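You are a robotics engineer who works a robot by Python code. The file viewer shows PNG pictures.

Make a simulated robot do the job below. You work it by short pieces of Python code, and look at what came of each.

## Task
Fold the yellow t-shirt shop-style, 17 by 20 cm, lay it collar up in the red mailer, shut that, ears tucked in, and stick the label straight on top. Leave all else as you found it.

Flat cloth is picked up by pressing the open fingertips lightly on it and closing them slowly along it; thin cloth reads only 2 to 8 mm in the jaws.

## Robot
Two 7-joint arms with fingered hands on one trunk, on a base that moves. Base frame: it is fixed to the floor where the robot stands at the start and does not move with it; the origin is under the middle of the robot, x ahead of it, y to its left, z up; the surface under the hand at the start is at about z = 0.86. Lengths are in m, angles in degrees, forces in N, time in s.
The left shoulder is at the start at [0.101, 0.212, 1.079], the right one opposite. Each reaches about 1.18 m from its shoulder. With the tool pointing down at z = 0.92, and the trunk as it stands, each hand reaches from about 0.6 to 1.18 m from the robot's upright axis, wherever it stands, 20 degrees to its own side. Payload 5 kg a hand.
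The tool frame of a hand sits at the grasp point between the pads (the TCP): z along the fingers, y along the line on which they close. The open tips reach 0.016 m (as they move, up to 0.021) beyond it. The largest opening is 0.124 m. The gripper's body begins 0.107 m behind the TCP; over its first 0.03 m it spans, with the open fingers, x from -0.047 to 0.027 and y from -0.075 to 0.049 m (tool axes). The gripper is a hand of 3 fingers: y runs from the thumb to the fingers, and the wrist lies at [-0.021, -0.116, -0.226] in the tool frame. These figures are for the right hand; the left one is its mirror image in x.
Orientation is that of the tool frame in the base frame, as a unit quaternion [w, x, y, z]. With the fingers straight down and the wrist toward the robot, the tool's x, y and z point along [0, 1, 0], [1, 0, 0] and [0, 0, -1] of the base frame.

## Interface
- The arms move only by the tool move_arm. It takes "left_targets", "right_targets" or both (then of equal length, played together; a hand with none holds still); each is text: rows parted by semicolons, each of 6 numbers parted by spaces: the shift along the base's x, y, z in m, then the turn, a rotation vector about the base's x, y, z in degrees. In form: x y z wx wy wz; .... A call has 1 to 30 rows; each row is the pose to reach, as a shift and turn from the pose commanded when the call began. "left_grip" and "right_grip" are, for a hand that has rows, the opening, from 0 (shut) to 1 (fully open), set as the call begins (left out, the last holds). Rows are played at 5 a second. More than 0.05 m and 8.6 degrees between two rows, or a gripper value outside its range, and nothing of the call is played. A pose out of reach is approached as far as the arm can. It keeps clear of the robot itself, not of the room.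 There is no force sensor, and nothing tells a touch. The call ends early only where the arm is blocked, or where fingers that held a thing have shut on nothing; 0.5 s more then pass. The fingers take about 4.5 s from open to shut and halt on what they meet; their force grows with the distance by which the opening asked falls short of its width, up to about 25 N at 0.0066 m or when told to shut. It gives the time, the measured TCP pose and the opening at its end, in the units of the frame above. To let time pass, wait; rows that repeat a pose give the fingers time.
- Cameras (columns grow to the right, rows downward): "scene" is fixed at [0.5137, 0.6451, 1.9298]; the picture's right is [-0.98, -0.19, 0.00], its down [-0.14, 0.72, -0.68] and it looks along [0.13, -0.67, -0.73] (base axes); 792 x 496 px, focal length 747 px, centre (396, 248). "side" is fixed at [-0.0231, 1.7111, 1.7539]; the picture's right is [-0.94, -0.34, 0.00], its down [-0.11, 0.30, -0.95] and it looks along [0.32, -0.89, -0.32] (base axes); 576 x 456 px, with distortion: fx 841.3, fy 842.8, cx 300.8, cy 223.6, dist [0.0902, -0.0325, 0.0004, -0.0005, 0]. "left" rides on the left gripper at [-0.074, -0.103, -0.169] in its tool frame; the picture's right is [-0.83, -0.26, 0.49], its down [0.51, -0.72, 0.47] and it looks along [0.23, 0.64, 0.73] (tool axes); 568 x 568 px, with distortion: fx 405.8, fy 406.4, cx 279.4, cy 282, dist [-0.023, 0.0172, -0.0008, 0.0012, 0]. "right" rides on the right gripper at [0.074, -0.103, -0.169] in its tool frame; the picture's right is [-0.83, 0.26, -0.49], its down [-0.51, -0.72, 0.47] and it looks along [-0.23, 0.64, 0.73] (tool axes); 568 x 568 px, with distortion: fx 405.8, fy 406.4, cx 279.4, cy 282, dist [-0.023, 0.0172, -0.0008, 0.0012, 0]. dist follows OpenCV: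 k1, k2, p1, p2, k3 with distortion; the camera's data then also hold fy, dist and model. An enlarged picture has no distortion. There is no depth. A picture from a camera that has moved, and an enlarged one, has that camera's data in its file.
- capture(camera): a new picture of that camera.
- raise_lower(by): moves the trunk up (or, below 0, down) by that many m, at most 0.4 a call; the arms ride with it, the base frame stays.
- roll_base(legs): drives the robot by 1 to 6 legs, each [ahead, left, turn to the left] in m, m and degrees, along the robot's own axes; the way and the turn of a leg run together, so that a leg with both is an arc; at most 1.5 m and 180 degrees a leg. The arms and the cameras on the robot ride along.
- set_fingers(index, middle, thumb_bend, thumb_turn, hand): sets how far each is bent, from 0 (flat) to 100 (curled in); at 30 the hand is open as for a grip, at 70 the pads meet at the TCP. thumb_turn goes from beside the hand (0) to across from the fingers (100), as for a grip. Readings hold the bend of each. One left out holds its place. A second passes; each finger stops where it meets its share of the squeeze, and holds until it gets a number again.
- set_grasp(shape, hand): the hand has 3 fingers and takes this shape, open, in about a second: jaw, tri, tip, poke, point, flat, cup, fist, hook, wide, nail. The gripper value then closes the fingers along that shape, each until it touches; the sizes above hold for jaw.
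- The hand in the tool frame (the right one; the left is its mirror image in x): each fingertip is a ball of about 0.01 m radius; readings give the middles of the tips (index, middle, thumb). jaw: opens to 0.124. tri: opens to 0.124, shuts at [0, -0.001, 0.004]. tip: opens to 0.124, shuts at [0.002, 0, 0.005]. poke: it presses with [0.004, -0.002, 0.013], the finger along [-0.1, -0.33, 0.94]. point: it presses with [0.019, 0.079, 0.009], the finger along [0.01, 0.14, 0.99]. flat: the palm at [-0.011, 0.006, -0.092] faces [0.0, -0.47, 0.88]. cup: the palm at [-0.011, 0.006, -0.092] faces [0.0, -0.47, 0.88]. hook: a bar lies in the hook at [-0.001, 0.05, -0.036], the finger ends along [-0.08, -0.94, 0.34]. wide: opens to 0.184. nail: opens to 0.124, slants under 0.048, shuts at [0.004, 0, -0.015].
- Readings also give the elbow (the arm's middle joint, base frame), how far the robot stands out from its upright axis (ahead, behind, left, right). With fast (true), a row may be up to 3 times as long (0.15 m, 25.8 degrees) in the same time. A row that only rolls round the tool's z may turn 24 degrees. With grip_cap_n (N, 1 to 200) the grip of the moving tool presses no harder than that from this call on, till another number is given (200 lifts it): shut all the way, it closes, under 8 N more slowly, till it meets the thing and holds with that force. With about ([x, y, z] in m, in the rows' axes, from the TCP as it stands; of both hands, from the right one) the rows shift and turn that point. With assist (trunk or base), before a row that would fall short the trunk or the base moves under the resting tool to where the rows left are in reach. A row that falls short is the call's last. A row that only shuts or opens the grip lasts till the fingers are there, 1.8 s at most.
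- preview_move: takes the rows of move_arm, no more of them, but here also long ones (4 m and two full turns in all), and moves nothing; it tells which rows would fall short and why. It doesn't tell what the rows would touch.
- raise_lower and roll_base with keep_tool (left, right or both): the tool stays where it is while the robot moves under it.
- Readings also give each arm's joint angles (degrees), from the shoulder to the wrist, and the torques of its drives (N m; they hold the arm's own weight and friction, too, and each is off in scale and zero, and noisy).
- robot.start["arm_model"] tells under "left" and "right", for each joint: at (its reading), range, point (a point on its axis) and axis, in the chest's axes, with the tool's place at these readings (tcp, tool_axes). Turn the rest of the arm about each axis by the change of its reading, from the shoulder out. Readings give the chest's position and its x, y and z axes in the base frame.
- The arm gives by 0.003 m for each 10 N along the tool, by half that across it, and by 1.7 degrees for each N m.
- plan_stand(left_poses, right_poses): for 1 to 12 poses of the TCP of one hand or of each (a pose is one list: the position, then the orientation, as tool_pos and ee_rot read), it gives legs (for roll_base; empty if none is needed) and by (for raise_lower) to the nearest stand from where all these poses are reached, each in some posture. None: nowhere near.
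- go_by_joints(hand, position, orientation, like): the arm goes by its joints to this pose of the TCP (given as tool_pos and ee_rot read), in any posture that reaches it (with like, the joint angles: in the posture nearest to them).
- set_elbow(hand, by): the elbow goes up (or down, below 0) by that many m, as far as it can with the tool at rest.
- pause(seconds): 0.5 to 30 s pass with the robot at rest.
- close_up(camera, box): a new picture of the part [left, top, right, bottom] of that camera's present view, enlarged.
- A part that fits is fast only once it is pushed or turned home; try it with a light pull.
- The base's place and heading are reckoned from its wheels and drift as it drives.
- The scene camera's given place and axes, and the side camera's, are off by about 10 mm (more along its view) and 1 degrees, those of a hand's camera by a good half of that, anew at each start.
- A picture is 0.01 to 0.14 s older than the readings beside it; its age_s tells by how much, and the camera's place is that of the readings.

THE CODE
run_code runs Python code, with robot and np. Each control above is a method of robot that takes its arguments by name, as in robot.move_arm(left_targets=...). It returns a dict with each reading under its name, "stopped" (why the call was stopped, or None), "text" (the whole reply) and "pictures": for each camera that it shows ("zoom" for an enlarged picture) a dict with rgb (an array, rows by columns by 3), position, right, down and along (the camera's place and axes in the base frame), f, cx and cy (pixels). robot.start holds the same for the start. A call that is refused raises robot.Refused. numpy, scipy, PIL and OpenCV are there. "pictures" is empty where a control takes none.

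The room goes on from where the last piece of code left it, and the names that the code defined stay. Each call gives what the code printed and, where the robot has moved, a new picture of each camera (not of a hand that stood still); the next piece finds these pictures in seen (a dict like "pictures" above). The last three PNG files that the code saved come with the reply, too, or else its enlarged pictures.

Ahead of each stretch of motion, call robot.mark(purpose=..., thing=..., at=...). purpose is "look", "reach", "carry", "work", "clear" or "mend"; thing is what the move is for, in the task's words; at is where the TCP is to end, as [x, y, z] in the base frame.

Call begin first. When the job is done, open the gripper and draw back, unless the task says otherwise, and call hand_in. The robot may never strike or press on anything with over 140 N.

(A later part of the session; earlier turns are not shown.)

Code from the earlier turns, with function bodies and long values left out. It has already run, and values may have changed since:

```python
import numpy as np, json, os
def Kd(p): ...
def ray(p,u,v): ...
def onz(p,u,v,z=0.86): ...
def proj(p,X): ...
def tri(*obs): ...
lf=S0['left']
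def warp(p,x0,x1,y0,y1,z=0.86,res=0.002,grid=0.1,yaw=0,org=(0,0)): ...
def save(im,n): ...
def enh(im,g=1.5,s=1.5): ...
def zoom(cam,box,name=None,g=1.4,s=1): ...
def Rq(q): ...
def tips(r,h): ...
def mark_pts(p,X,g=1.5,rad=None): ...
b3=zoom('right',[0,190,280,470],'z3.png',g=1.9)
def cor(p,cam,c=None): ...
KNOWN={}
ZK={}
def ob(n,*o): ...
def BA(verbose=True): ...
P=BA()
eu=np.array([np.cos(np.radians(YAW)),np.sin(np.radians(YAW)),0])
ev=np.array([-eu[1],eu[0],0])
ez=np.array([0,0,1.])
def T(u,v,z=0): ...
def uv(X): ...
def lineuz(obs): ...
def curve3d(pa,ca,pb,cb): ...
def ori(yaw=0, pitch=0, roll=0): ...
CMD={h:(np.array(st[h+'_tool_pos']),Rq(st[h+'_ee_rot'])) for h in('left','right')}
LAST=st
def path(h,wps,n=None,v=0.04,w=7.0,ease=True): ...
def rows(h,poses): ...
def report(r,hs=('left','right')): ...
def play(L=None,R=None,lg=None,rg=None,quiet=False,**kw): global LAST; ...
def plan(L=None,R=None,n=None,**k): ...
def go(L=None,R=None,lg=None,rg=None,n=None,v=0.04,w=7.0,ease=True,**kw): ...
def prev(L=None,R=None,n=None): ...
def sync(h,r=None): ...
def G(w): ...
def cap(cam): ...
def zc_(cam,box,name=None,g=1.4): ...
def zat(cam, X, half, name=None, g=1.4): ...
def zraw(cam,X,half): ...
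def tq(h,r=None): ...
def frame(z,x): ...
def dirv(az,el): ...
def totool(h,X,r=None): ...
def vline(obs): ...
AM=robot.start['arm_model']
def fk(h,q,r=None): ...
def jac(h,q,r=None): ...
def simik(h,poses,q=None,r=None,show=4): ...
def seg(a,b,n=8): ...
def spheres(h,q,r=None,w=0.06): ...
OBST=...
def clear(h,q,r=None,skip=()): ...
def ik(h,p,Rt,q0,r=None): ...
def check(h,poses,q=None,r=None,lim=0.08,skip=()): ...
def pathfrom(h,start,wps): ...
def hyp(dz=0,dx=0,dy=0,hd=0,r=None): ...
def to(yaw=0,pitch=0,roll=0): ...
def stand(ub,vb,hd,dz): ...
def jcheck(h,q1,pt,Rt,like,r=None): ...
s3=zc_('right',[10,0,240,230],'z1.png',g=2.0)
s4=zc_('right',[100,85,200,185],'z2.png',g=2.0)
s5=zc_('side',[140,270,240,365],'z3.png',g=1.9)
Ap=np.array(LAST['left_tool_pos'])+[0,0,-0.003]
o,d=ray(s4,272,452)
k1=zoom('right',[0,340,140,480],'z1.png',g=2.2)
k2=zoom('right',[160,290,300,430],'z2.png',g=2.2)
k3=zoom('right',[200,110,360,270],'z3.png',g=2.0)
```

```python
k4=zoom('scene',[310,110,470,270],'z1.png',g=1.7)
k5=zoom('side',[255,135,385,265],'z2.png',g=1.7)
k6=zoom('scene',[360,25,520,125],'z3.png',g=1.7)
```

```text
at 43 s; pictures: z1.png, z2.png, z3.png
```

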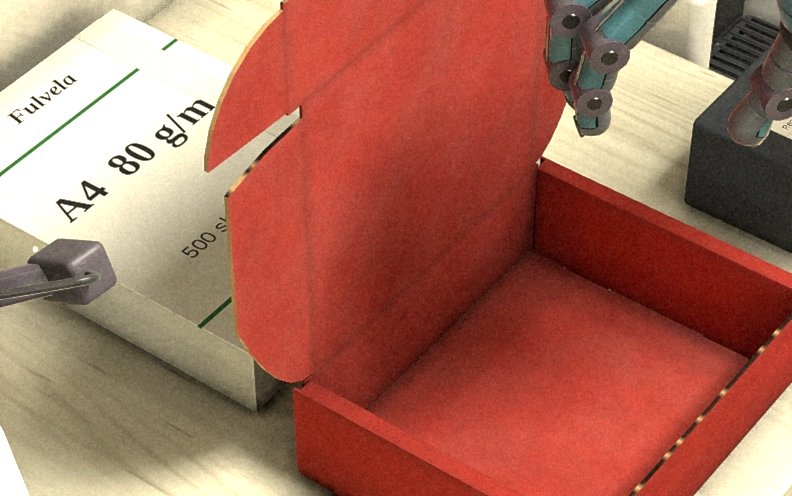

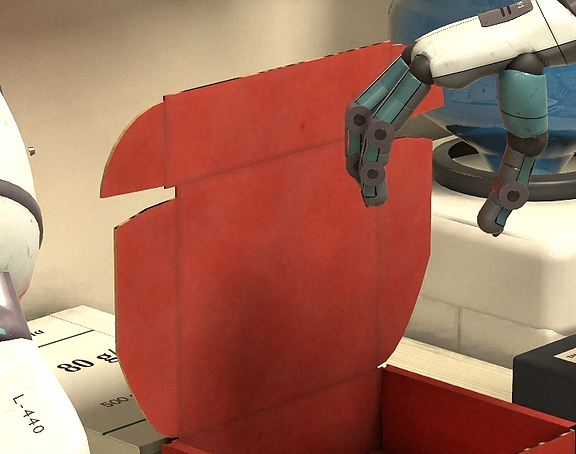

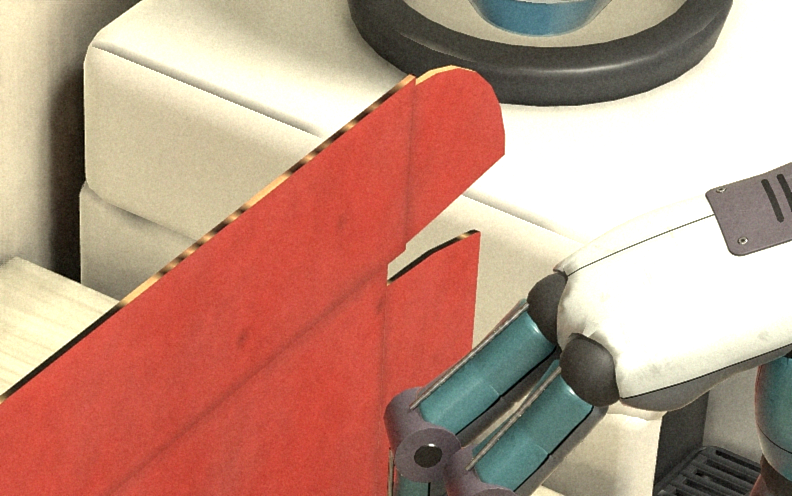

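```python
ob('bFLt',('right',k1,133,154)); ob('bFLb',('right',k1,69,322)); ob('bBLt',('right',k2,273,203))
ob('earL',('right',k3,358,185),('scene',k4,207,171),('side',k5,102,197))
ob('wingL',('right',k3,328,295),('scene',k4,228,197),('side',k5,116,228))
l41=robot.capture(camera='left')['pictures']['left']
ob('tabBL',('right',k3,72,108),('left',lf,251,54),('left',l41,213,492)); ZK['tabBL']=0
ob('flapTL',('scene',k4,284,2),('side',k5,165,96)); ob('flapTR',('scene',k6,415,78),('side',k5,390,42))
ob('notchL',('scene',k4,300,108),('side',k5,176,187)); ob('wingR',('scene',k6,480,232),('side',k5,433,139))
ob('wingLroot',('scene',k4,300,113),('side',k5,175,199))
ob('bBLin',('right',k2,173,367),('right',b3,365,158)); ZK['bBLin']=0.003
tr=tips(LAST,'right')
ob('rin2',('scene',k4,592,120),('side',k5,374,195)); KNOWN['rin2']=(tr[0]+[0,0,0.0015],0.003)
ob('rth2',('scene',k4,746,127),('side',k5,490,221)); KNOWN['rth2']=(tr[2]+[0,0,0.0015],0.003)
P=BA()
for n in['bFLt','bFRt','bBLt','bBRt','bBLin','bBRin','earL','wingL','wingR','flapTL','flapTR','notchL','wingLroot','tabBL']: print(n,uv(P[n]))
```

```text
scene [-0.17 -0.42 -0.43] [5.3 0.7 3.6]
side [ 0.45 -0.37  0.29] [ -2.9   0.8 -12.2]
left [0.23 0.41 0.34] [ 3.9 -0.5 10.7]
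right [ 0.35 -0.18 -0.57] [ 2.9 -1.2  6.1]
table z 0.8606788922946575
A [0.8934 0.0752 0.8647] [('scene', [0.2, -0.5]), ('left', [-0.5, 0.4]), ('side', [-0.1, -0.5])]
slN [0.9667 0.0812 0.866 ] [('scene', [-0.2, 0.5]), ('left', [0.4, -0.1]), ('side', [0.1, -0.1])]
slF [1.0295 0.0382 0.8727] [('scene', [0.3, -0.6]), ('left', [-0.2, 0.6]), ('side', [-0.4, -0.1])]
B [0.8399 0.0055 0.869 ] [('scene', [0.1, 0.4]), ('left', [0.1, -0.4])]
F2 [ 0.8489 -0.0656  0.9049] [('scene', [-0.2, 1.1]), ('right', [0.2, 0.4]), ('side', [0.1, -1.1])]
tube [ 0.9322 -0.0641  0.9121] [('scene', [-0.7, 0.1]), ('left', [0.6, -0.2]), ('right', [-0.5, 0.1])]
bFLb [ 0.5838 -0.1944  0.8615] [('scene', [-0.1, -0.6]), ('side', [-0.4, 0.7]), ('right', [-0.3, 0.2])]
bFLt [ 0.5838 -0.1935  0.9367] [('scene', [0.0, 0.3]), ('side', [0.5, 0.1]), ('right', [0.4, -0.3])]
bFRb [ 0.4746 -0.4338  0.8606] [('scene', [-0.4, 0.2]), ('side', [0.4, -0.2])]
bFRt [ 0.4735 -0.4333  0.9344] [('scene', [0.1, -0.0]), ('side', [-0.1, 0.0])]
bBRin [ 0.6624 -0.506   0.8641] [('scene', [-0.0, 0.0]), ('side', [0.0, -0.0])]
bBLt [ 0.7708 -0.2802  0.9376] [('scene', [-0.0, 0.0]), ('right', [0.1, 0.2]), ('right', [-0.0, -0.2])]
bBLb [ 0.771  -0.2812  0.8607] [('scene', [0.0, 0.0])]
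bBRt [ 0.6615 -0.5175  0.9361] [('scene', [0.3, -0.1]), ('side', [-0.3, 0.1])]
lab1 [ 0.3997 -0.607   0.9344] [('scene', [0.1, -0.0]), ('side', [-0.1, 0.0])]
lab2 [ 0.4316 -0.5377  0.9346] [('scene', [-0.1, 0.0]), ('side', [0.1, -0.0])]
lab3 [ 0.5354 -0.5868  0.9354] [('scene', [0.1, -0.1]), ('side', [-0.1, 0.1])]
tabFR [ 0.3408 -0.622   0.8605] [('scene', [0.2, 0.0]), ('side', [-0.2, -0.1])]
dispFL [ 0.4712 -0.5332  0.8609] [('scene', [-1.1, 0.3]), ('side', [1.1, -0.2])]
lmid [0.8051 0.2111 0.9987] [('scene', [0.4, -0.0]), ('side', [-0.1, 0.7])]
rth [ 0.5254 -0.3561  1.0596] [('scene', [0.3, -0.8]), ('side', [-0.5, 0.4])]
rin [ 0.6687 -0.3482  1.0582] [('scene', [-0.1, -0.2]), ('side', [0.1, 0.0])]
earL [ 0.7943 -0.2221  1.1508] [('right', [0.4, -0.2]), ('scene', [0.5, 0.1]), ('side', [-0.3, 0.4])]
wingL [ 0.7884 -0.2346  1.1238] [('right', [0.3, -0.2]), ('scene', [0.2, -0.1]), ('side', [-0.1, 0.4])]
tabBL [1.3659 0.1188 0.8607] [('right', [-0.4, -0.2]), ('left', [0.1, 0.3]), ('left', [-0.1, -0.7])]
flapTL [ 0.7668 -0.2838  1.216 ] [('scene', [-0.1, 0.0]), ('side', [0.1, -0.0])]
flapTR [ 0.6609 -0.5145  1.2148] [('scene', [-0.4, 0.2]), ('side', [0.5, -0.2])]
notchL [ 0.7619 -0.29    1.1435] [('scene', [0.6, -0.2]), ('side', [-0.6, 0.1])]
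wingR [ 0.6382 -0.5622  1.1232] [('scene', [0.5, -0.2]), ('side', [-0.5, 0.2])]
wingLroot [ 0.7657 -0.3     1.1312] [('scene', [-0.4, 0.1]), ('side', [0.4, -0.1])]
bBLin [ 0.7647 -0.29    0.8636] [('right', [0.3, -0.4]), ('right', [-0.1, 0.5])]
rin2 [ 0.6086 -0.307   1.1471] [('scene', [-0.0, -0.2]), ('side', [0.3, -0.1])]
rth2 [ 0.529  -0.3445  1.1244] [('scene', [0.1, 0.3]), ('side', [0.0, -0.5])]
bFLt [0.6113 0.0682 0.9367]
bFRt [ 0.6113 -0.1958  0.9344]
bBLt [0.8174 0.0676 0.9376]
bBRt [ 0.8173 -0.1938  0.9361]
bBLin [0.8159 0.0561 0.8636]
bBRin [ 0.8132 -0.1829  0.8641]
earL [0.8144 0.1301 1.1508]
wingL [0.8143 0.1163 1.1238]
wingR [ 0.8147 -0.244   1.1232]
flapTL [0.8152 0.0625 1.216 ]
flapTR [ 0.8155 -0.1913  1.2148]
notchL [0.8134 0.0549 1.1435]
wingLroot [0.821  0.0475 1.1312]
tabBL [1.1913 0.6787 0.8607]
at 43 s; pictures: none, as the robot has not moved
```

```python
def quat(Rt): x,y,z,w=Rt.as_quat();return [float(w),float(x),float(y),float(z)]
def byj(h,p,Rt,like):
    global LAST
    r=robot.go_by_joints(hand=h,position=[float(x) for x in p],orientation=quat(Rt),like=[float(x) for x in like])
    LAST=r;CMD[h]=(np.array(p,float),Rt);report(r,[h]);print([l for l in r['text'].split('\n') if not l.split(':')[0] in r]);return r
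robot.mark(purpose='reach',thing='second hem corner of the yellow t-shirt',at=[0.93,0.0,0.965])
st2=(np.array([0.59,-0.27,1.14]),ori(25,15))
qt=jcheck('right',np.array(LAST['right_joint angles']),*st2,[155,70,-82,125,80,-70,35])
r=byj('right',*st2,qt)
```

```text
joint move [154.  80. -81. 131.  92. -68.  31.] elbow [ 0.46 -0.53  1.14] e 0.0 dev 0.02 minz 1.13 {'lid': (0.079, 'finger')}
right t=52.9 [ 0.59   -0.2698  1.1406] err mm [0.  0.2 0.6] deg [ 0.   0.3 -0. ] w 0.0693 elbow uv [ 0.4  -0.55  1.24] q [36.0, 107.4, 29.9, 130.5, 99.8, -52.0, 29.3]
[]
at 53 s; pictures: scene, right, side
```

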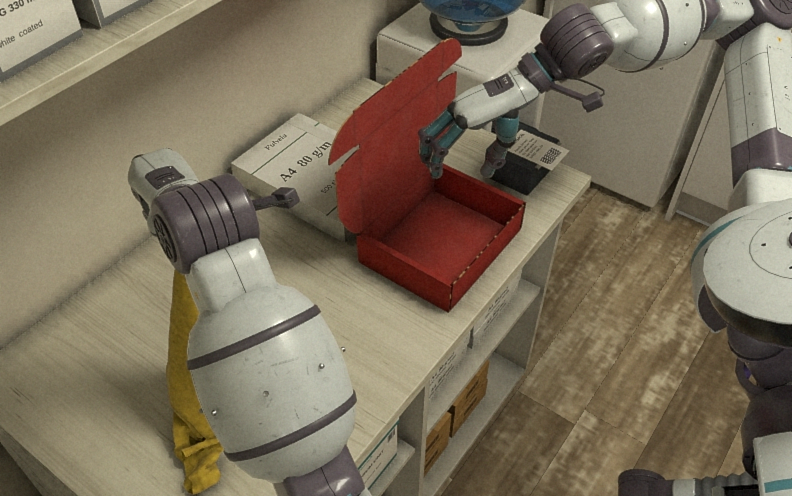

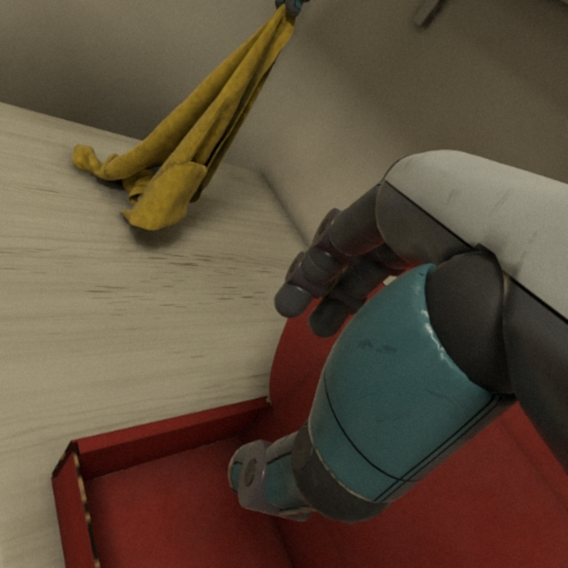

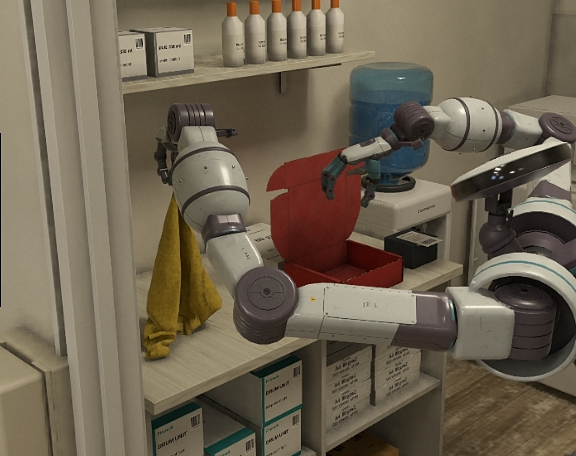

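```python
Bq=np.array([0.935,-0.01,0.965]);Ro=frame(dirv(38,-45),ez)
Rw=[([0.70,-0.11,1.10],frame(dirv(35,-52),[0,0.5,0.86])),(Bq-0.09*dirv(38,-45),Ro),(Bq,Ro)]
prev(R=Rw)
check('right',plan(R=Rw)[1])
print(LAST['text'])
# the self-motion curve at the present pose
q=np.array(LAST['right_joint angles'],float);p_,R_=CMD['right']
def nullcurve(h,q,steps=40,sgn=1,ds=6,r=None,ref=None):
    p_,R_=fk(h,q,r)[:2];n0=None;out=[]
    for i in range(steps):
        n=np.linalg.svd(jac(h,q,r))[2][-1]
        if n0 is None: n=n*np.sign(n[0])*sgn
        elif n@n0<0: n=-n
        n0=n;q=simik(h,[(p_,R_)],q+ds*n,r,show=0);out.append(q.copy())
    return out
for q_ in nullcurve('right',q)[::3]: print(q_.round(),uv(fk('right',q_)[2][3]).round(2))
```

```text
right hand would fall short: row 18, 19 (row 18: joint 2 at its end (1 is at the shoulder); short by 0.03 m and 0.0 degrees; another posture of the arm reaches the last pose; with assist the robot looks for a place from which the rows are in reach)
right fingertips at the last pose, as now bent (base frame): [[0.969, -0.039, 0.968], [0.957, -0.05, 0.951], [0.909, 0.028, 0.962]]
right q [-48. 147.  88. 101.  40. -77. 141.] err 0.016 margin 0 (J2) {'lid': (0.04, 'finger')}
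time: 52.9
left_tool_pos: [0.9303, 0.0299, 1.2348]
left_ee_rot: [0.175, 0.89, 0.414, 0.079]
left_width: 0.0
left_shape: jaw
left_bend: [71.0, 72.0, 70.0, 100.0]
left_fingertips: [[-0.0101, 0.0013, 0.004], [0.0149, 0.0, 0.0029], [0.0032, -0.0072, 0.0029]]
left_joint angles: [129.3, 26.5, -51.0, 76.2, 75.1, -70.8, 6.2]
left_joint torques: [48.76, -0.31, 14.25, 3.33, 0.35, 1.44, 0.35]
left_elbow: [0.54, 0.4, 1.1229]
right_tool_pos: [0.59, -0.2698, 1.1406]
right_ee_rot: [0.068, 0.533, 0.836, 0.109]
right_width: 0.0693
right_shape: jaw
right_bend: [48.0, 47.0, 48.0, 100.0]
right_fingertips: [[0.0082, 0.043, 0.0047], [-0.0165, 0.0457, 0.0048], [0.0007, -0.0465, 0.0042]]
right_joint angles: [36.0, 107.4, 29.9, 130.5, 99.8, -52.0, 29.3]
right_joint torques: [14.03, 24.36, 14.9, -9.96, -0.49, 1.61, 0.08]
right_elbow: [0.1331, -0.6629, 1.2391]
trunk travel left (down, up): [-0.267, 0.296]
robot x, y, heading: [-0.0014, 0.0005, -0.1]
stands out: [0.98, 0.3, 0.5, 0.76]
chest position: [0.0845, 0.0001, 1.0906]
chest axes: [[0.8034, 0.0, -0.5954], [-0.0001, 1.0, -0.0001], [0.5954, 0.0001, 0.8034]]
[ 39. 109.  26. 130. 101. -50.  29.] [ 0.39 -0.55  1.25]
[ 46. 117.  15. 130. 106. -42.  26.] [ 0.35 -0.54  1.3 ]
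[ 49. 125.   7. 130. 114. -33.  21.] [ 0.32 -0.51  1.36]
[ 50. 133.   2. 130. 124. -25.  12.] [ 0.29 -0.49  1.41]
[ 50. 139.  -1. 130. 136. -21.   2.] [ 0.26 -0.46  1.44]
[ 50. 143.  -3. 130. 149. -18.  -9.] [ 0.25 -0.43  1.46]
[ 50. 147.  -5. 130. 162. -16. -21.] [ 0.24 -0.41  1.48]
[ 50. 147.  -6. 130. 164. -16. -24.] [ 0.24 -0.41  1.48]
[ 50. 147.  -6. 130. 164. -16. -24.] [ 0.24 -0.41  1.48]
[ 50. 147.  -6. 130. 164. -16. -24.] [ 0.24 -0.41  1.48]
[ 50. 147.  -6. 130. 164. -16. -24.] [ 0.24 -0.41  1.48]
[ 50. 147.  -6. 130. 164. -16. -24.] [ 0.24 -0.41  1.48]
[ 50. 147.  -6. 130. 164. -16. -24.] [ 0.24 -0.41  1.48]
[ 50. 147.  -6. 130. 164. -16. -24.] [ 0.24 -0.41  1.48]
at 53 s; pictures: scene, side
```

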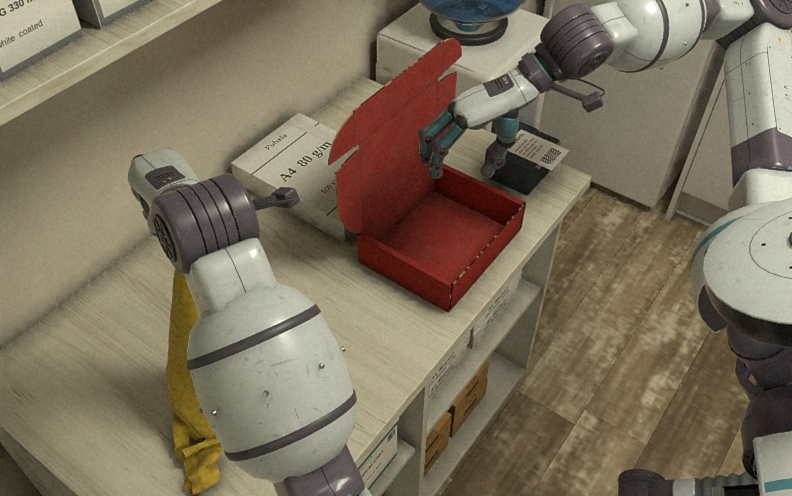

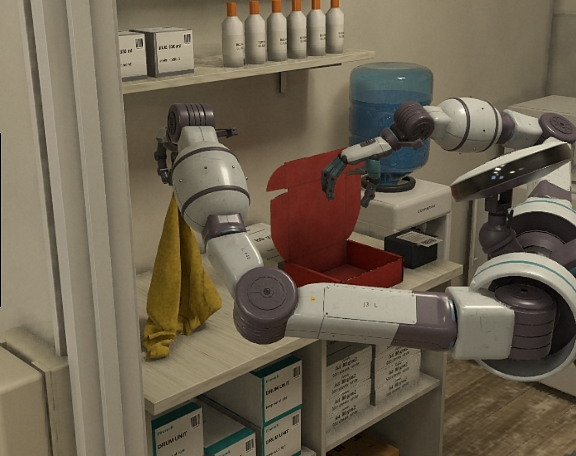

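```python
import time
def simfast(h,poses,q,r=None):
    q=np.array(q,float);rg=np.array(AM[h]['range']);Q=[]
    for p,Rt in poses:
        for it in range(4):
            pc,Rc,pts,axs=fk(h,q,r);e=np.concatenate([p-pc,(Rt*Rc.inv()).as_rotvec()*0.3]);J=np.vstack([np.cross(axs,pc-pts).T,axs.T*0.3])
            dq=np.degrees(J.T@np.linalg.solve(J@J.T+1e-5*np.eye(6),e));q=np.clip(q+dq,rg[:,0],rg[:,1])
            if np.abs(dq).max()<0.3:break
        Q.append(q.copy())
    return np.array(Q)
t0=time.time();q0=LAST['right_joint angles']
for W1,y1 in[([0.52,-0.38,1.14],25),([0.50,-0.42,1.14],20),([0.47,-0.42,1.14],20),([0.46,-0.45,1.18],20),([0.48,-0.40,1.10],25),([0.44,-0.44,1.12],20),([0.42,-0.5,1.14],10)]:
    a_=plan(R=[(W1,ori(y1,15))],v=0.02)[1];Q=simfast('right',a_,q0)
    for zz in(1.10,1.2):
        b_=pathfrom('right',a_[-1],[([0.62,-0.25,zz],ori(30,15))]+Rw);Q2=simfast('right',b_,Q[-1])
        print(W1,Q[-1].round(),'->',zz,Q2[-1].round(),uv(fk('right',Q2[-1])[2][3]).round(2),'J4max',Q2[:,3].max().round())
print(time.time()-t0)
```

```text
[0.52, -0.38, 1.14] [ 50.  79.  35. 130.  98. -84.  17.] -> 1.1 [-32. 147.  65. 100.  48. -68. 155.] [ 0.64 -0.2   1.22] J4max 137.0
[0.52, -0.38, 1.14] [ 50.  79.  35. 130.  98. -84.  17.] -> 1.2 [-32. 147.  65. 100.  48. -68. 155.] [ 0.64 -0.2   1.22] J4max 135.0
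[0.5, -0.42, 1.14] [ 50.  73.  41. 130.  95. -93.  18.] -> 1.1 [-32. 147.  65. 100.  48. -68. 155.] [ 0.64 -0.2   1.22] J4max 137.0
[0.5, -0.42, 1.14] [ 50.  73.  41. 130.  95. -93.  18.] -> 1.2 [-32. 147.  65. 100.  48. -68. 155.] [ 0.64 -0.2   1.22] J4max 136.0
[0.47, -0.42, 1.14] [ 51.  70.  45. 133.  97. -98.  19.] -> 1.1 [-32. 147.  65. 100.  48. -68. 155.] [ 0.64 -0.2   1.22] J4max 137.0
[0.47, -0.42, 1.14] [ 51.  70.  45. 133.  97. -98.  19.] -> 1.2 [-32. 147.  65. 100.  48. -68. 155.] [ 0.64 -0.2   1.22] J4max 136.0
[0.46, -0.45, 1.18] [  54.   73.   46.  127.  100. -101.   16.] -> 1.1 [-32. 147.  65. 100.  48. -68. 155.] [ 0.64 -0.2   1.22] J4max 137.0
[0.46, -0.45, 1.18] [  54.   73.   46.  127.  100. -101.   16.] -> 1.2 [-32. 147.  65. 100.  48. -68. 155.] [ 0.64 -0.2   1.22] J4max 136.0
[0.48, -0.4, 1.1] [ 46.  67.  45. 135.  96. -95.  15.] -> 1.1 [-32. 147.  65. 100.  48. -68. 155.] [ 0.64 -0.2   1.22] J4max 137.0
[0.48, -0.4, 1.1] [ 46.  67.  45. 135.  96. -95.  15.] -> 1.2 [-32. 147.  65. 100.  48. -68. 155.] [ 0.64 -0.2   1.22] J4max 136.0
[0.44, -0.44, 1.12] [  49.   64.   52.  134.   98. -105.   16.] -> 1.1 [-32. 147.  65. 100.  48. -68. 155.] [ 0.64 -0.2   1.22] J4max 137.0
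[0.44, -0.44, 1.12] [  49.   64.   52.  134.   98. -105.   16.] -> 1.2 [-32. 147.  65. 100.  48. -68. 155.] [ 0.64 -0.2   1.22] J4max 135.0
[0.42, -0.5, 1.14] [  50.   64.   58.  131.   93. -113.   17.] -> 1.1 [-32. 147.  65. 100.  48. -68. 155.] [ 0.64 -0.2   1.22] J4max 137.0
[0.42, -0.5, 1.14] [  50.   64.   58.  131.   93. -113.   17.] -> 1.2 [-32. 147.  65. 100.  48. -68. 155.] [ 0.64 -0.2   1.22] J4max 136.0
0.420102596282959
at 53 s; pictures: none, as the robot has not moved
```

```python
print('home-seeded',simfast('right',[CMD['right']]*3,robot.start['right_joint angles'])[-1].round())
rng=np.random.default_rng(0)
OL=np.array([v[0] for v in OBST.values()],float);OH=np.array([v[1] for v in OBST.values()],float)
def minclear(h,Q,r=None):
    m=1
    for q in Q:
        S=spheres(h,q,r);X=np.array([s[0] for s in S]);rr=np.array([s[1] for s in S]);X=np.stack([X@eu,X@ev,X[:,2]],1)
        d=np.linalg.norm(np.maximum(np.maximum(OL[None]-X[:,None],X[:,None]-OH[None]),0),axis=2)-rr[:,None];m=min(m,d.min())
    return m
pre=Bq-0.10*dirv(38,-45)
def mk(x): return [(x[0:3],ori(x[3],x[4])),(x[5:8],ori(x[8],x[9])),([0.71,-0.10,1.10],frame(dirv(35,-52),[0,0.5,0.86])),(pre,Ro)]
def ev_(x):
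    w=mk(x);n=path('right',w,v=0.03,w=6);a_=path('right',w,n,v=0.03,w=6,ease=False);Q=simfast('right',a_,q0)
    if Q[-1][1]>80: return None
    el=uv(fk('right',Q[-1])[2][3]);step=np.abs(np.diff(Q,axis=0)).max()
    return n,el[2],minclear('right',Q[::2]),step,Q[:,3].max(),Q[-1]
res=[];t0=time.time()
while time.time()-t0<40:
    x=np.array([rng.uniform(.42,.6),rng.uniform(-.5,-.25),rng.uniform(1.02,1.3),rng.uniform(0,50),rng.uniform(0,40),rng.uniform(.5,.68),rng.uniform(-.4,-.15),rng.uniform(1.02,1.25),rng.uniform(10,55),rng.uniform(0,50)])
    e=ev_(x)
    if e: res.append((e,x))
print(len(res))
res.sort(key=lambda a:-a[0][1])
for e,x in res[:10]: print(e[0],np.round(e[1:5],3),e[5].round(),x.round(2))
```

```text
home-seeded [ 41. 111.  23. 131. 102. -48.  28.]
360
36 [  1.097   0.044  75.562 144.   ] [128.  37. -80. 109.  40. -89. 135.] [ 0.47 -0.26  1.03 28.4  32.1   0.63 -0.16  1.07 37.73  6.51]
48 [  0.985  -0.025  50.267 134.866] [111.  32. -58. 109.  29. -98. 122.] [ 0.42 -0.44  1.26 17.51 37.3   0.67 -0.2   1.11 48.62 22.86]
35 [  0.967  -0.05   39.176 135.269] [109.  30. -54. 109.  27. -99. 119.] [ 0.51 -0.36  1.06 49.16 27.45  0.62 -0.23  1.05 40.94  8.82]
31 [  0.962  -0.055  59.409 144.   ] [ 108.   30.  -53.  109.   26. -100.  119.] [ 0.5  -0.36  1.07  3.22 33.47  0.63 -0.19  1.08 10.28 24.7 ]
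44 [  0.954  -0.058  24.261 141.309] [ 107.   29.  -52.  109.   25. -100.  117.] [ 0.51 -0.47  1.05  6.18 31.09  0.59 -0.2   1.17 51.57 27.24]
37 [  0.948  -0.069  16.157 140.057] [ 106.   28.  -51.  109.   24. -101.  117.] [ 0.55 -0.42  1.12 19.13 31.16  0.56 -0.25  1.2  51.86 34.94]
42 [  0.946  -0.066  39.134 141.132] [ 106.   28.  -51.  109.   24. -101.  116.] [ 0.51 -0.44  1.14  4.55 34.91  0.66 -0.17  1.2  49.08 31.59]
37 [  0.943  -0.074  29.327 137.443] [ 105.   28.  -50.  109.   24. -101.  116.] [ 0.42 -0.44  1.2  41.94 28.84  0.6  -0.37  1.15 25.49 27.64]
43 [  0.941  -0.076  19.007 140.321] [ 105.   28.  -50.  109.   23. -101.  116.] [ 0.5  -0.49  1.05  5.3  35.43  0.63 -0.35  1.18 53.33 24.  ]
47 [  0.939  -0.078  20.07  140.971] [ 105.   27.  -49.  109.   23. -101.  115.] [ 0.47 -0.5   1.05 22.95 35.57  0.56 -0.16  1.21 45.23 37.24]
at 53 s; pictures: none, as the robot has not moved
```

```python
def mk2(x): return [(x[0:3],ori(x[3],x[4])),(x[5:8],ori(x[8],x[9])),([0.62,-0.24,1.14],ori(28,15))]
def ev2(x):
    w=mk2(x);n=path('right',w,v=0.025,w=5);a_=path('right',w,n,v=0.025,w=5,ease=False);Q=simfast('right',a_,q0)
    if Q[-1][1]>85 or Q[-1][0]<90 or Q[:,3].max()>141: return None
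    el=uv(fk('right',Q[-1])[2][3]);step=np.abs(np.diff(Q,axis=0)).max()
    return n,el[2],minclear('right',Q[::2]),step,Q[:,3].max(),Q[-1]
res=[];t0=time.time()
while time.time()-t0<45:
    x=np.array([rng.uniform(.48,.6),rng.uniform(-.45,-.28),rng.uniform(1.02,1.22),rng.uniform(10,45),rng.uniform(5,30),rng.uniform(.52,.62),rng.uniform(-.4,-.22),rng.uniform(1.0,1.15),rng.uniform(15,45),rng.uniform(5,30)])
    e=ev2(x)
    if e and e[2]>0.03: res.append((e,x))
print(len(res))
res.sort(key=lambda a:a[0][0]+a[0][3]*0.5)
for e,x in res[:10]: print(e[0],np.round(e[1:5],3),e[5].round(),x.round(3))
```

```text
49
16 [  1.023   0.041  13.561 135.361] [105.  62. -25. 128.  82. -88.  29.] [ 0.54  -0.36   1.117 26.587 26.879  0.617 -0.338  1.069 42.08  29.019]
16 [  1.026   0.046  18.86  135.747] [106.  62. -26. 128.  83. -88.  30.] [ 0.495 -0.327  1.102 39.594 17.96   0.588 -0.307  1.07  42.377 28.744]
20 [  1.021   0.033  12.075 140.808] [105.  61. -24. 128.  82. -89.  29.] [ 0.518 -0.374  1.062 23.093 26.831  0.615 -0.387  1.073 37.045 15.018]
18 [  1.02    0.031  17.767 137.766] [105.  61. -24. 128.  82. -89.  29.] [ 0.484 -0.354  1.068 37.737 20.777  0.533 -0.33   1.058 36.424 25.95 ]
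20 [  1.032   0.047  13.768 134.362] [107.  63. -27. 128.  83. -86.  30.] [ 0.542 -0.411  1.078 22.4   26.     0.618 -0.365  1.134 41.477 27.116]
20 [  1.02    0.036  16.051 136.219] [105.  61. -24. 128.  82. -89.  29.] [ 0.507 -0.358  1.105 30.806 21.517  0.565 -0.387  1.05  42.898 28.878]
22 [  1.028   0.039  12.808 137.497] [106.  63. -26. 128.  83. -87.  30.] [ 0.498 -0.433  1.083 10.499 18.042  0.62  -0.334  1.115 42.221 21.004]
22 [  1.018   0.032  13.355 136.817] [105.  61. -24. 128.  82. -89.  29.] [ 0.504 -0.364  1.147 26.95  29.137  0.597 -0.391  1.04  35.88  17.811]
20 [  1.024   0.041  17.836 139.467] [106.  62. -25. 128.  82. -88.  29.] [ 0.498 -0.391  1.074 19.449 19.388  0.561 -0.349  1.092 40.499 26.423]
24 [  1.027   0.033  11.446 131.649] [106.  62. -26. 128.  83. -87.  30.] [ 0.5   -0.441  1.159 22.672 23.753  0.587 -0.278  1.105 43.722 27.364]
at 53 s; pictures: none, as the robot has not moved
```

```python
x=res[0][1];w=mk2(x)
a_=path('right',w,18,v=0.025,w=5);Q=simfast('right',a_,q0);print(Q.round()[::2],minclear('right',Q))
b_=pathfrom('right',a_[-1],Rw)
print(robot.preview_move(right_targets=rows('right',a_+b_[1::2]+[b_[-1]]))['text'])
for q_ in nullcurve('right',Q[-1],steps=22)[1::3]:
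    Q2=simfast('right',b_,q_);print(q_.round(),uv(fk('right',q_)[2][3]).round(2),'->',Q2[-1].round(),uv(fk('right',Q2[-1])[2][3]).round(2),round(minclear('right',Q2),3))
```

```text
[[ 38. 105.  29. 131.  99. -53.  29.]
 [ 47.  87.  28. 134.  95. -67.  23.]
 [ 48.  73.  35. 135.  92. -77.  18.]
 [ 47.  67.  37. 135.  91. -77.  12.]
 [ 48.  67.  28. 130.  93. -70.   3.]
 [ 52.  68.  18. 125.  98. -65.  -6.]
 [ 61.  76.   7. 128.  94. -62.   5.]
 [ 87.  73. -15. 129.  88. -71.  18.]
 [103.  63. -24. 128.  83. -86.  28.]] 0.015580722765723198
every row is in reach
right fingertips at the last pose, as now bent (base frame): [[0.969, -0.039, 0.968], [0.957, -0.05, 0.951], [0.909, 0.028, 0.962]]
[111.  66. -33. 128.  85. -83.  30.] [ 0.55 -0.45  1.05] -> [104.  24. -57.  99.  19. -92. 119.] [ 0.63 -0.12  0.93] -0.08
[121.  71. -46. 128.  87. -77.  31.] [ 0.53 -0.48  1.09] -> [110.  27. -65.  99.  25. -90. 125.] [ 0.65 -0.14  0.97] -0.047
[132.  73. -59. 128.  89. -72.  31.] [ 0.52 -0.49  1.11] -> [117.  29. -74.  99.  30. -87. 131.] [ 0.66 -0.15  1.02] 0.0
[143.  75. -72. 128.  90. -68.  31.] [ 0.5  -0.5   1.14] -> [125.  30. -84.  99.  35. -83. 137.] [ 0.66 -0.16  1.07] 0.039
[155.  75. -85. 128.  92. -65.  31.] [ 0.49 -0.51  1.16] -> [132.  30. -94.  99.  39. -78. 143.] [ 0.66 -0.16  1.12] 0.039
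[167.  75. -98. 128.  93. -62.  31.] [ 0.48 -0.51  1.18] -> [ 139.   30. -103.   99.   44.  -74.  148.] [ 0.65 -0.16  1.17] 0.039
[ 170.   75. -101.  128.   93.  -61.   30.] [ 0.48 -0.51  1.18] -> [ 141.   29. -106.   99.   45.  -73.  149.] [ 0.65 -0.16  1.18] 0.039
at 53 s; pictures: scene, side
```

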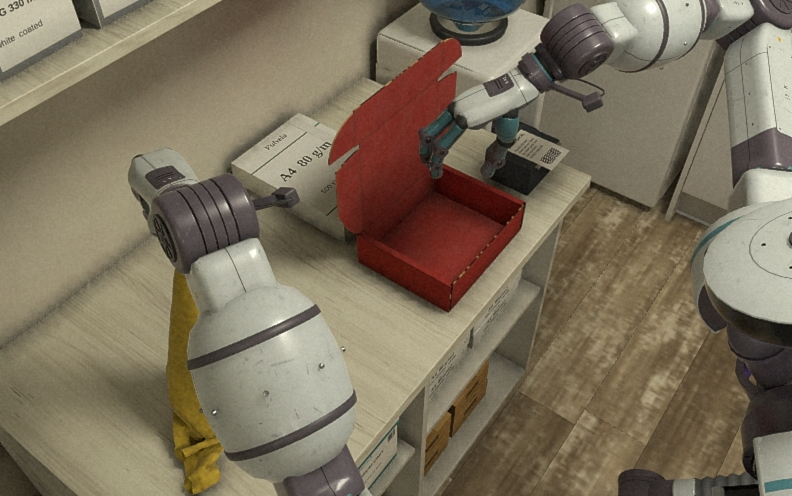

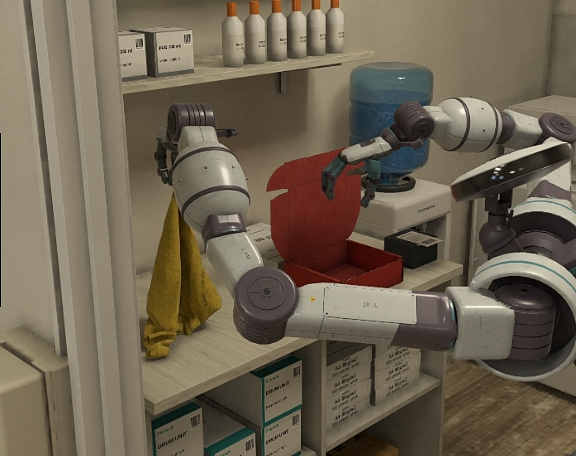

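```python
check('right',a_)
sd=cap('side');sc2=cap('scene')
print('cooler top front-left',uv(tri((sd,392,207),(sc2,497,88))[0]),tri((sd,392,207),(sc2,497,88))[1],'front-right',uv(tri((sd,450,190),(sc2,555,24))[0]))
print([ (uv(fk('right',q)[2][3]).round(2)) for q in Q[::2]])
```

```text
right q [105.  62. -25. 128.  82. -88.  29.] err 0.000 margin 8 (J4) {'lid': (0.064, 'finger'), 'disp': (0.016, 'elbow'), 'cooler': (0.055, 'elbow')}
cooler top front-left [ 0.8148 -0.4011  0.994 ] [0.0072, 0.0072] front-right [ 0.8573 -0.7591  0.964 ]
[array([ 0.4 , -0.55,  1.22]), array([ 0.41, -0.57,  1.08]), array([ 0.42, -0.55,  0.96]), array([ 0.42, -0.53,  0.92]), array([ 0.43, -0.53,  0.91]), array([ 0.44, -0.52,  0.92]), array([ 0.45, -0.54,  0.99]), array([ 0.49, -0.51,  1.01]), array([ 0.56, -0.44,  1.02])]
at 53 s; pictures: none, as the robot has not moved
```

```python
w=mk2(x);w[-1]=([0.61,-0.26,1.145],ori(28,15))
a_=path('right',w,18,v=0.025,w=5);qe=check('right',a_)
nc=nullcurve('right',qe,steps=20);print(nc[14].round(),uv(fk('right',nc[14])[2][3]),uv(fk('right',qe)[2][3]))
if nc[14][1]<88:
    r=play(R=a_)
```

```text
right q [105.  65. -24. 128.  85. -87.  28.] err 0.000 margin 8 (J4) {'lid': (0.064, 'finger'), 'disp': (0.035, 'elbow'), 'cooler': (0.07, 'elbow')}
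[159.  78. -88. 128.  94. -65.  28.] [ 0.4747 -0.5213  1.1528] [ 0.5501 -0.4512  1.0293]
right t=57.4 [ 0.6099 -0.2603  1.1455] err mm [-0.1 -0.3  0.5] deg [-0.1 -0.   0.1] w 0.0693 elbow uv [ 0.56 -0.44  1.02] q [102.6, 62.7, -20.1, 127.6, 84.1, -89.7, 27.4]
at 57 s; pictures: scene, right, side
```

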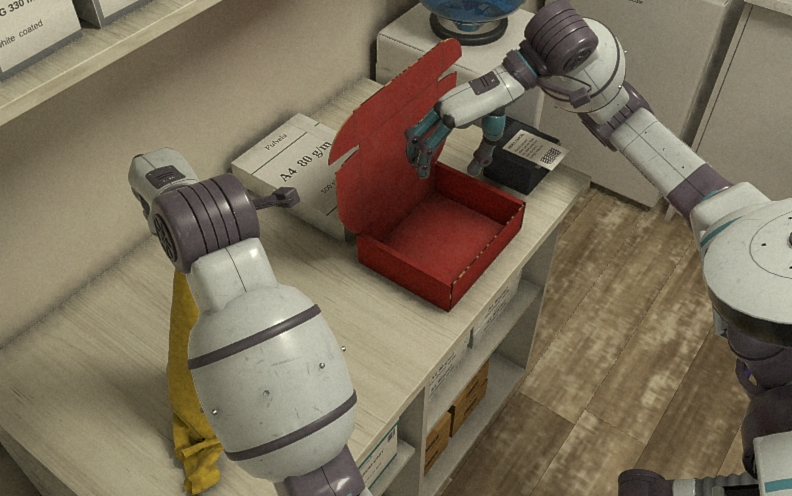

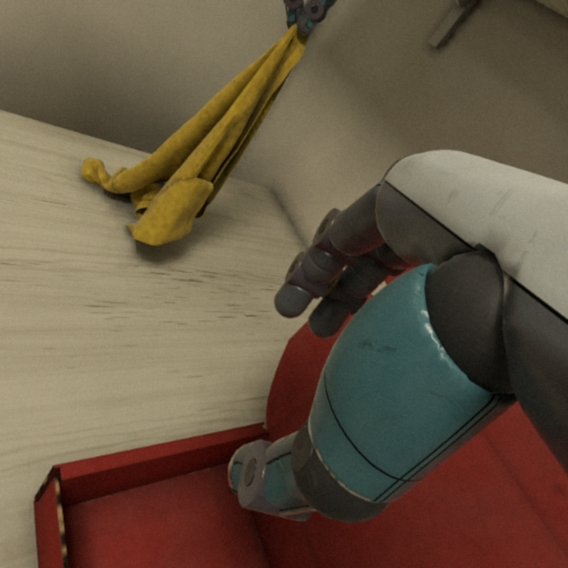

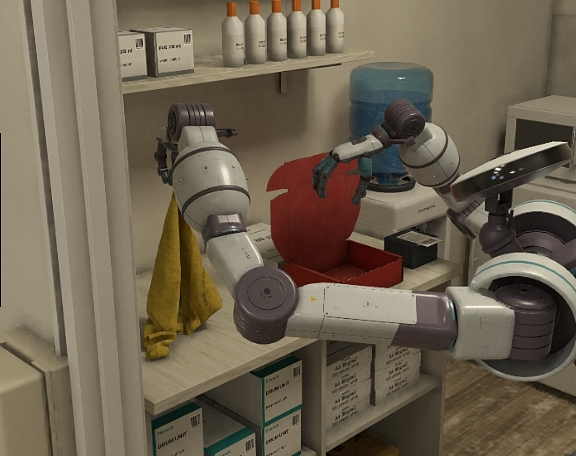

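```python
def elbow(h,by):
    global LAST
    r=robot.set_elbow(hand=h,by=by);LAST=r;report(r,[h]);print([l for l in r['text'].split('\n') if not l.split(':')[0] in r]);return r
r=elbow('right',0.125)
s6=zc_('right',[150,130,250,230],'z1.png',g=2.0)
check('right',plan(R=Rw)[1]);
```

```text
right t=61.0 [ 0.6099 -0.2603  1.1457] err mm [-0.1 -0.3  0.7] deg [-0.1 -0.2  0.1] w 0.0693 elbow uv [ 0.48 -0.52  1.14] q [147.3, 77.6, -74.7, 127.6, 93.0, -67.9, 27.9]
[]
right q [127.  30. -87.  99.  36. -82. 139.] err 0.000 margin 7 (J4) {'lid': (0.04, 'finger'), 'box': (0.066, 'elbow'), 'cooler': (0.049, 'elbow')}
at 61 s; pictures: scene, side, z1.png
```

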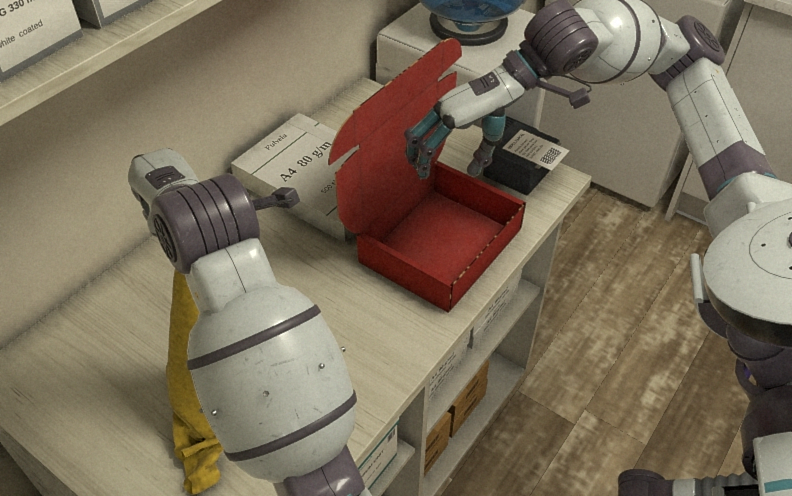

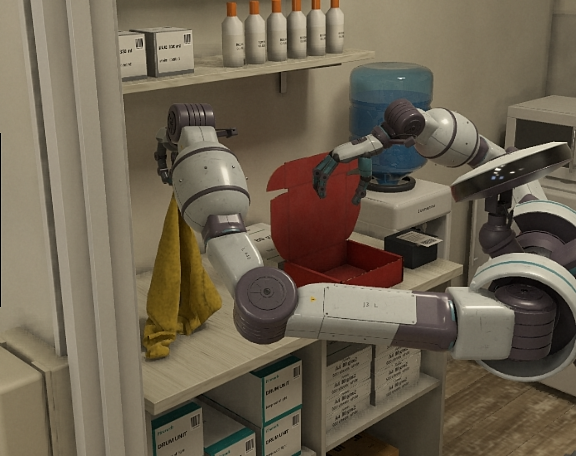

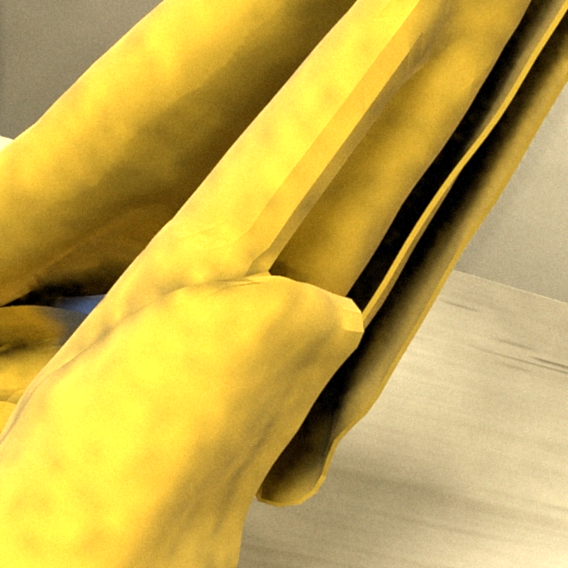

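```python
dB=dirv(42,-45);Ro=frame(dB,ez);thR=np.array(LAST['right_fingertips'][2])
tht=np.array([0.92,-0.003,0.968])
pre=tht-0.085*dB+0.012*dirv(-48,0)-Ro.apply(thR)
Rw=[([0.71,-0.12,1.11],frame(dirv(37,-52),[0,0.5,0.86])),(pre,Ro)]
print(pre,uv(pre));check('right',plan(R=Rw)[1])
r=go(R=Rw)
a=zat('right',tht,0.07,'z1.png',g=2.0)
```

```text
[ 0.9119 -0.089   1.0306] [0.8657 0.3002 1.0306]
right q [131.  41. -84. 105.  43. -78. 130.] err 0.000 margin 8 (J4) {'lid': (0.019, 'hand'), 'cooler': (0.048, 'elbow')}
right t=65.3 [ 0.912  -0.0886  1.0313] err mm [0.1 0.4 0.7] deg [-0.1  0.1  0.1] w 0.0693 elbow uv [ 0.65 -0.25  1.11] q [130.3, 40.8, -82.9, 104.7, 43.2, -78.1, 129.8]
at 65 s; pictures: scene, right, side, z1.png
```

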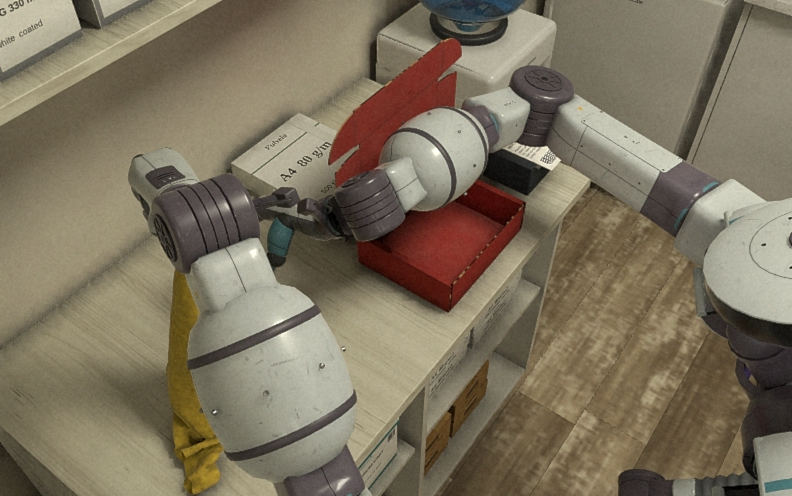

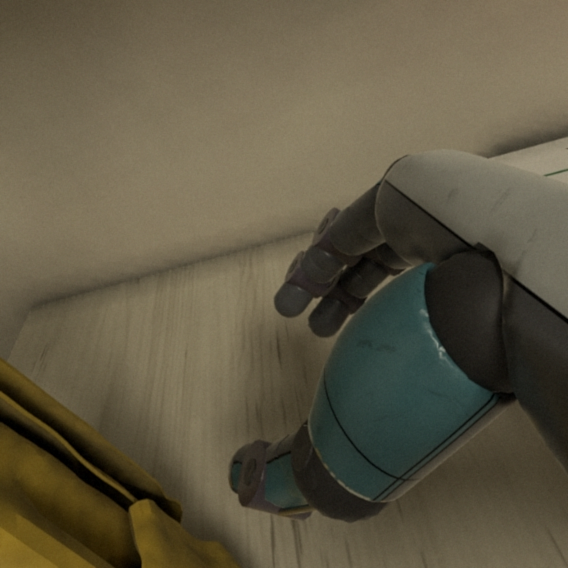

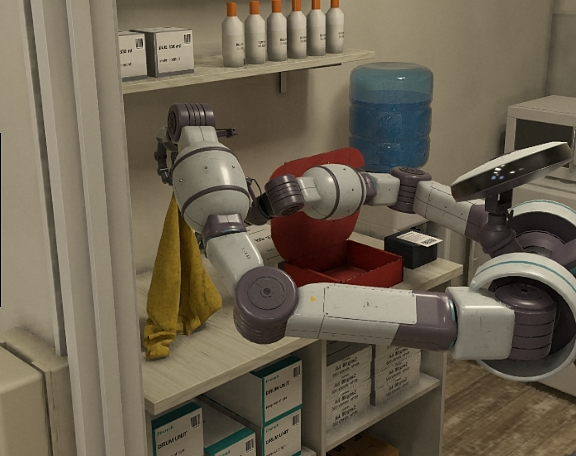

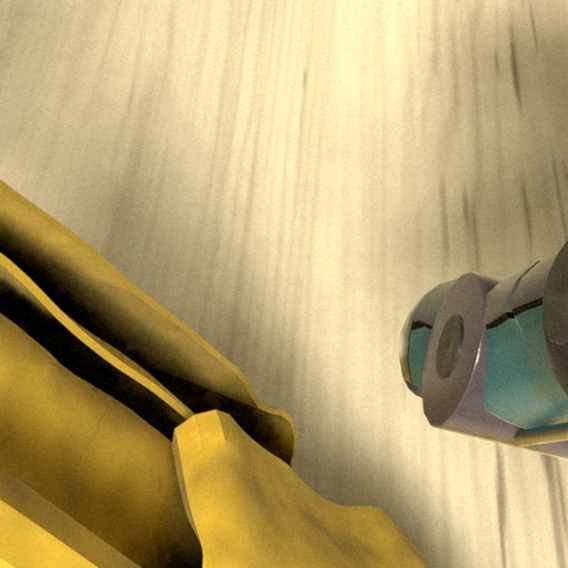

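```python
for n,pa,pb in[('kink',(336,442),(257,403)),('bend',(370,410),(243,375)),('corner',(318,490),(293,425)),('bottom',(280,504),(292,460)),('sleeve tip',(360,308),(216,410)),('sleeve tip2',(350,299),(195,413))]:
    print(n,*tri((s6,*pa),(a,*pb)))
print('near layer');print(curve3d(s6,[(500,110),(450,180),(410,245),(375,305)],a,[(0,256),(60,315),(120,360),(190,415),(240,450)]))
print('far layer');print(curve3d(s6,[(520,160),(470,240),(430,310),(395,365)],a,[(0,182),(80,245),(160,305),(243,375),(257,403)]))
print('lobe');print(curve3d(s6,[(460,120),(410,200),(370,260)],a,[(0,315),(60,365),(120,400),(172,440)]))
print(tips(LAST,'right'))
```

```text
kink [0.9322 0.0008 0.9672] [0.0006, 0.0006]
bend [ 0.9325 -0.0023  0.9816] [0.0008, 0.0008]
corner [ 0.9286 -0.0031  0.9546] [0.0015, 0.0015]
bottom [0.926  0.0029 0.9442] [0.0015, 0.0015]
sleeve tip [ 0.9058 -0.0028  1.0172] [0.0018, 0.0018]
sleeve tip2 [0.9092 0.0023 1.015 ] [0.0022, 0.0022]
near layer
[[0.9219 0.004  1.0725 0.0001]
 [0.9307 0.0106 1.046  0.    ]
 [0.9458 0.0194 1.0171 0.    ]
 [0.9611 0.0279 0.9882 0.    ]]
far layer
[[0.946  0.0055 1.0563 0.    ]
 [0.9402 0.0024 1.0336 0.    ]
 [0.9426 0.0028 1.01   0.    ]
 [0.942  0.0026 0.9913 0.    ]]
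lobe
[[0.9168 0.0089 1.0656 0.0003]
 [0.9578 0.0333 1.02   0.    ]
 [0.9742 0.044  0.9894 0.    ]]
[[ 0.9476 -0.1144  1.0337]
 [ 0.9365 -0.1281  1.0163]
 [ 0.8834 -0.0518  1.0288]]
at 65 s; pictures: none, as the robot has not moved
```

```python
print(curve3d(s6,[(360,335),(335,372),(300,425),(270,470),(250,510),(241,560)],a,[(216,410),(290,463),(325,500),(345,508),(378,508),(430,565)]))
for az,el in[(52,-40),(60,-40),(60,-30)]:
    dd=dirv(az,el);Rr=frame(dd,ez)
    W=[(np.array(t)-Rr.apply(thR),Rr) for t in[(0.903,-0.028,0.995),(0.916,-0.003,0.975),(0.938,0.02,0.963)]]
    print(az,el,end=' ');check('right',plan(R=W)[1])
```

```text
[[ 0.9034 -0.006   1.0127  0.    ]
 [ 0.8924 -0.0117  1.0071  0.    ]
 [ 0.8972 -0.0083  0.986   0.    ]
 [ 0.9011 -0.0054  0.9674  0.    ]
 [ 0.914   0.001   0.9448  0.    ]
 [ 0.9972  0.0425  0.8681  0.0001]]
52 -40 right q [124.  34. -84.  95.  37. -61. 128.] err 0.000 margin 39 (J4) {'lid': (0.008, 'fore'), 'box': (0.044, 'elbow'), 'disp': (0.057, 'elbow')}
60 -40 right q [123.  35. -83.  92.  42. -53. 118.] err 0.000 margin 38 (J6) {'lid': (-0.009, 'fore'), 'box': (0.042, 'elbow'), 'disp': (0.052, 'elbow')}
60 -30 right q [119.  37. -81.  94.  33. -46. 128.] err 0.000 margin 38 (J4) {'lid': (-0.007, 'fore'), 'box': (0.016, 'elbow'), 'disp': (0.02, 'elbow')}
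at 65 s; pictures: none, as the robot has not moved
```

```python
dd=dirv(52,-40);Rr=frame(dd,ez)
W=[(np.array(t)-Rr.apply(thR),Rr) for t in[(0.903,-0.028,0.995),(0.915,-0.004,0.975),(0.940,0.023,0.963)]]
r=go(R=W,n=13)
a2=zat('right',[0.935,0.015,0.965],0.06,'z1.png',g=2.0)
b2_=zat('side',[0.935,0.015,0.965],0.14,'z2.png',g=1.8)
```

```text
right t=69.2 [ 0.9744 -0.0083  0.9657] err mm [0.  0.2 0.5] deg [-0.1  0.  -0.2] w 0.0693 elbow uv [ 0.66 -0.19  1.06] q [123.5, 33.7, -83.8, 94.1, 36.8, -61.8, 127.6]
at 70 s; pictures: scene, right, side, z1.png, z2.png
```

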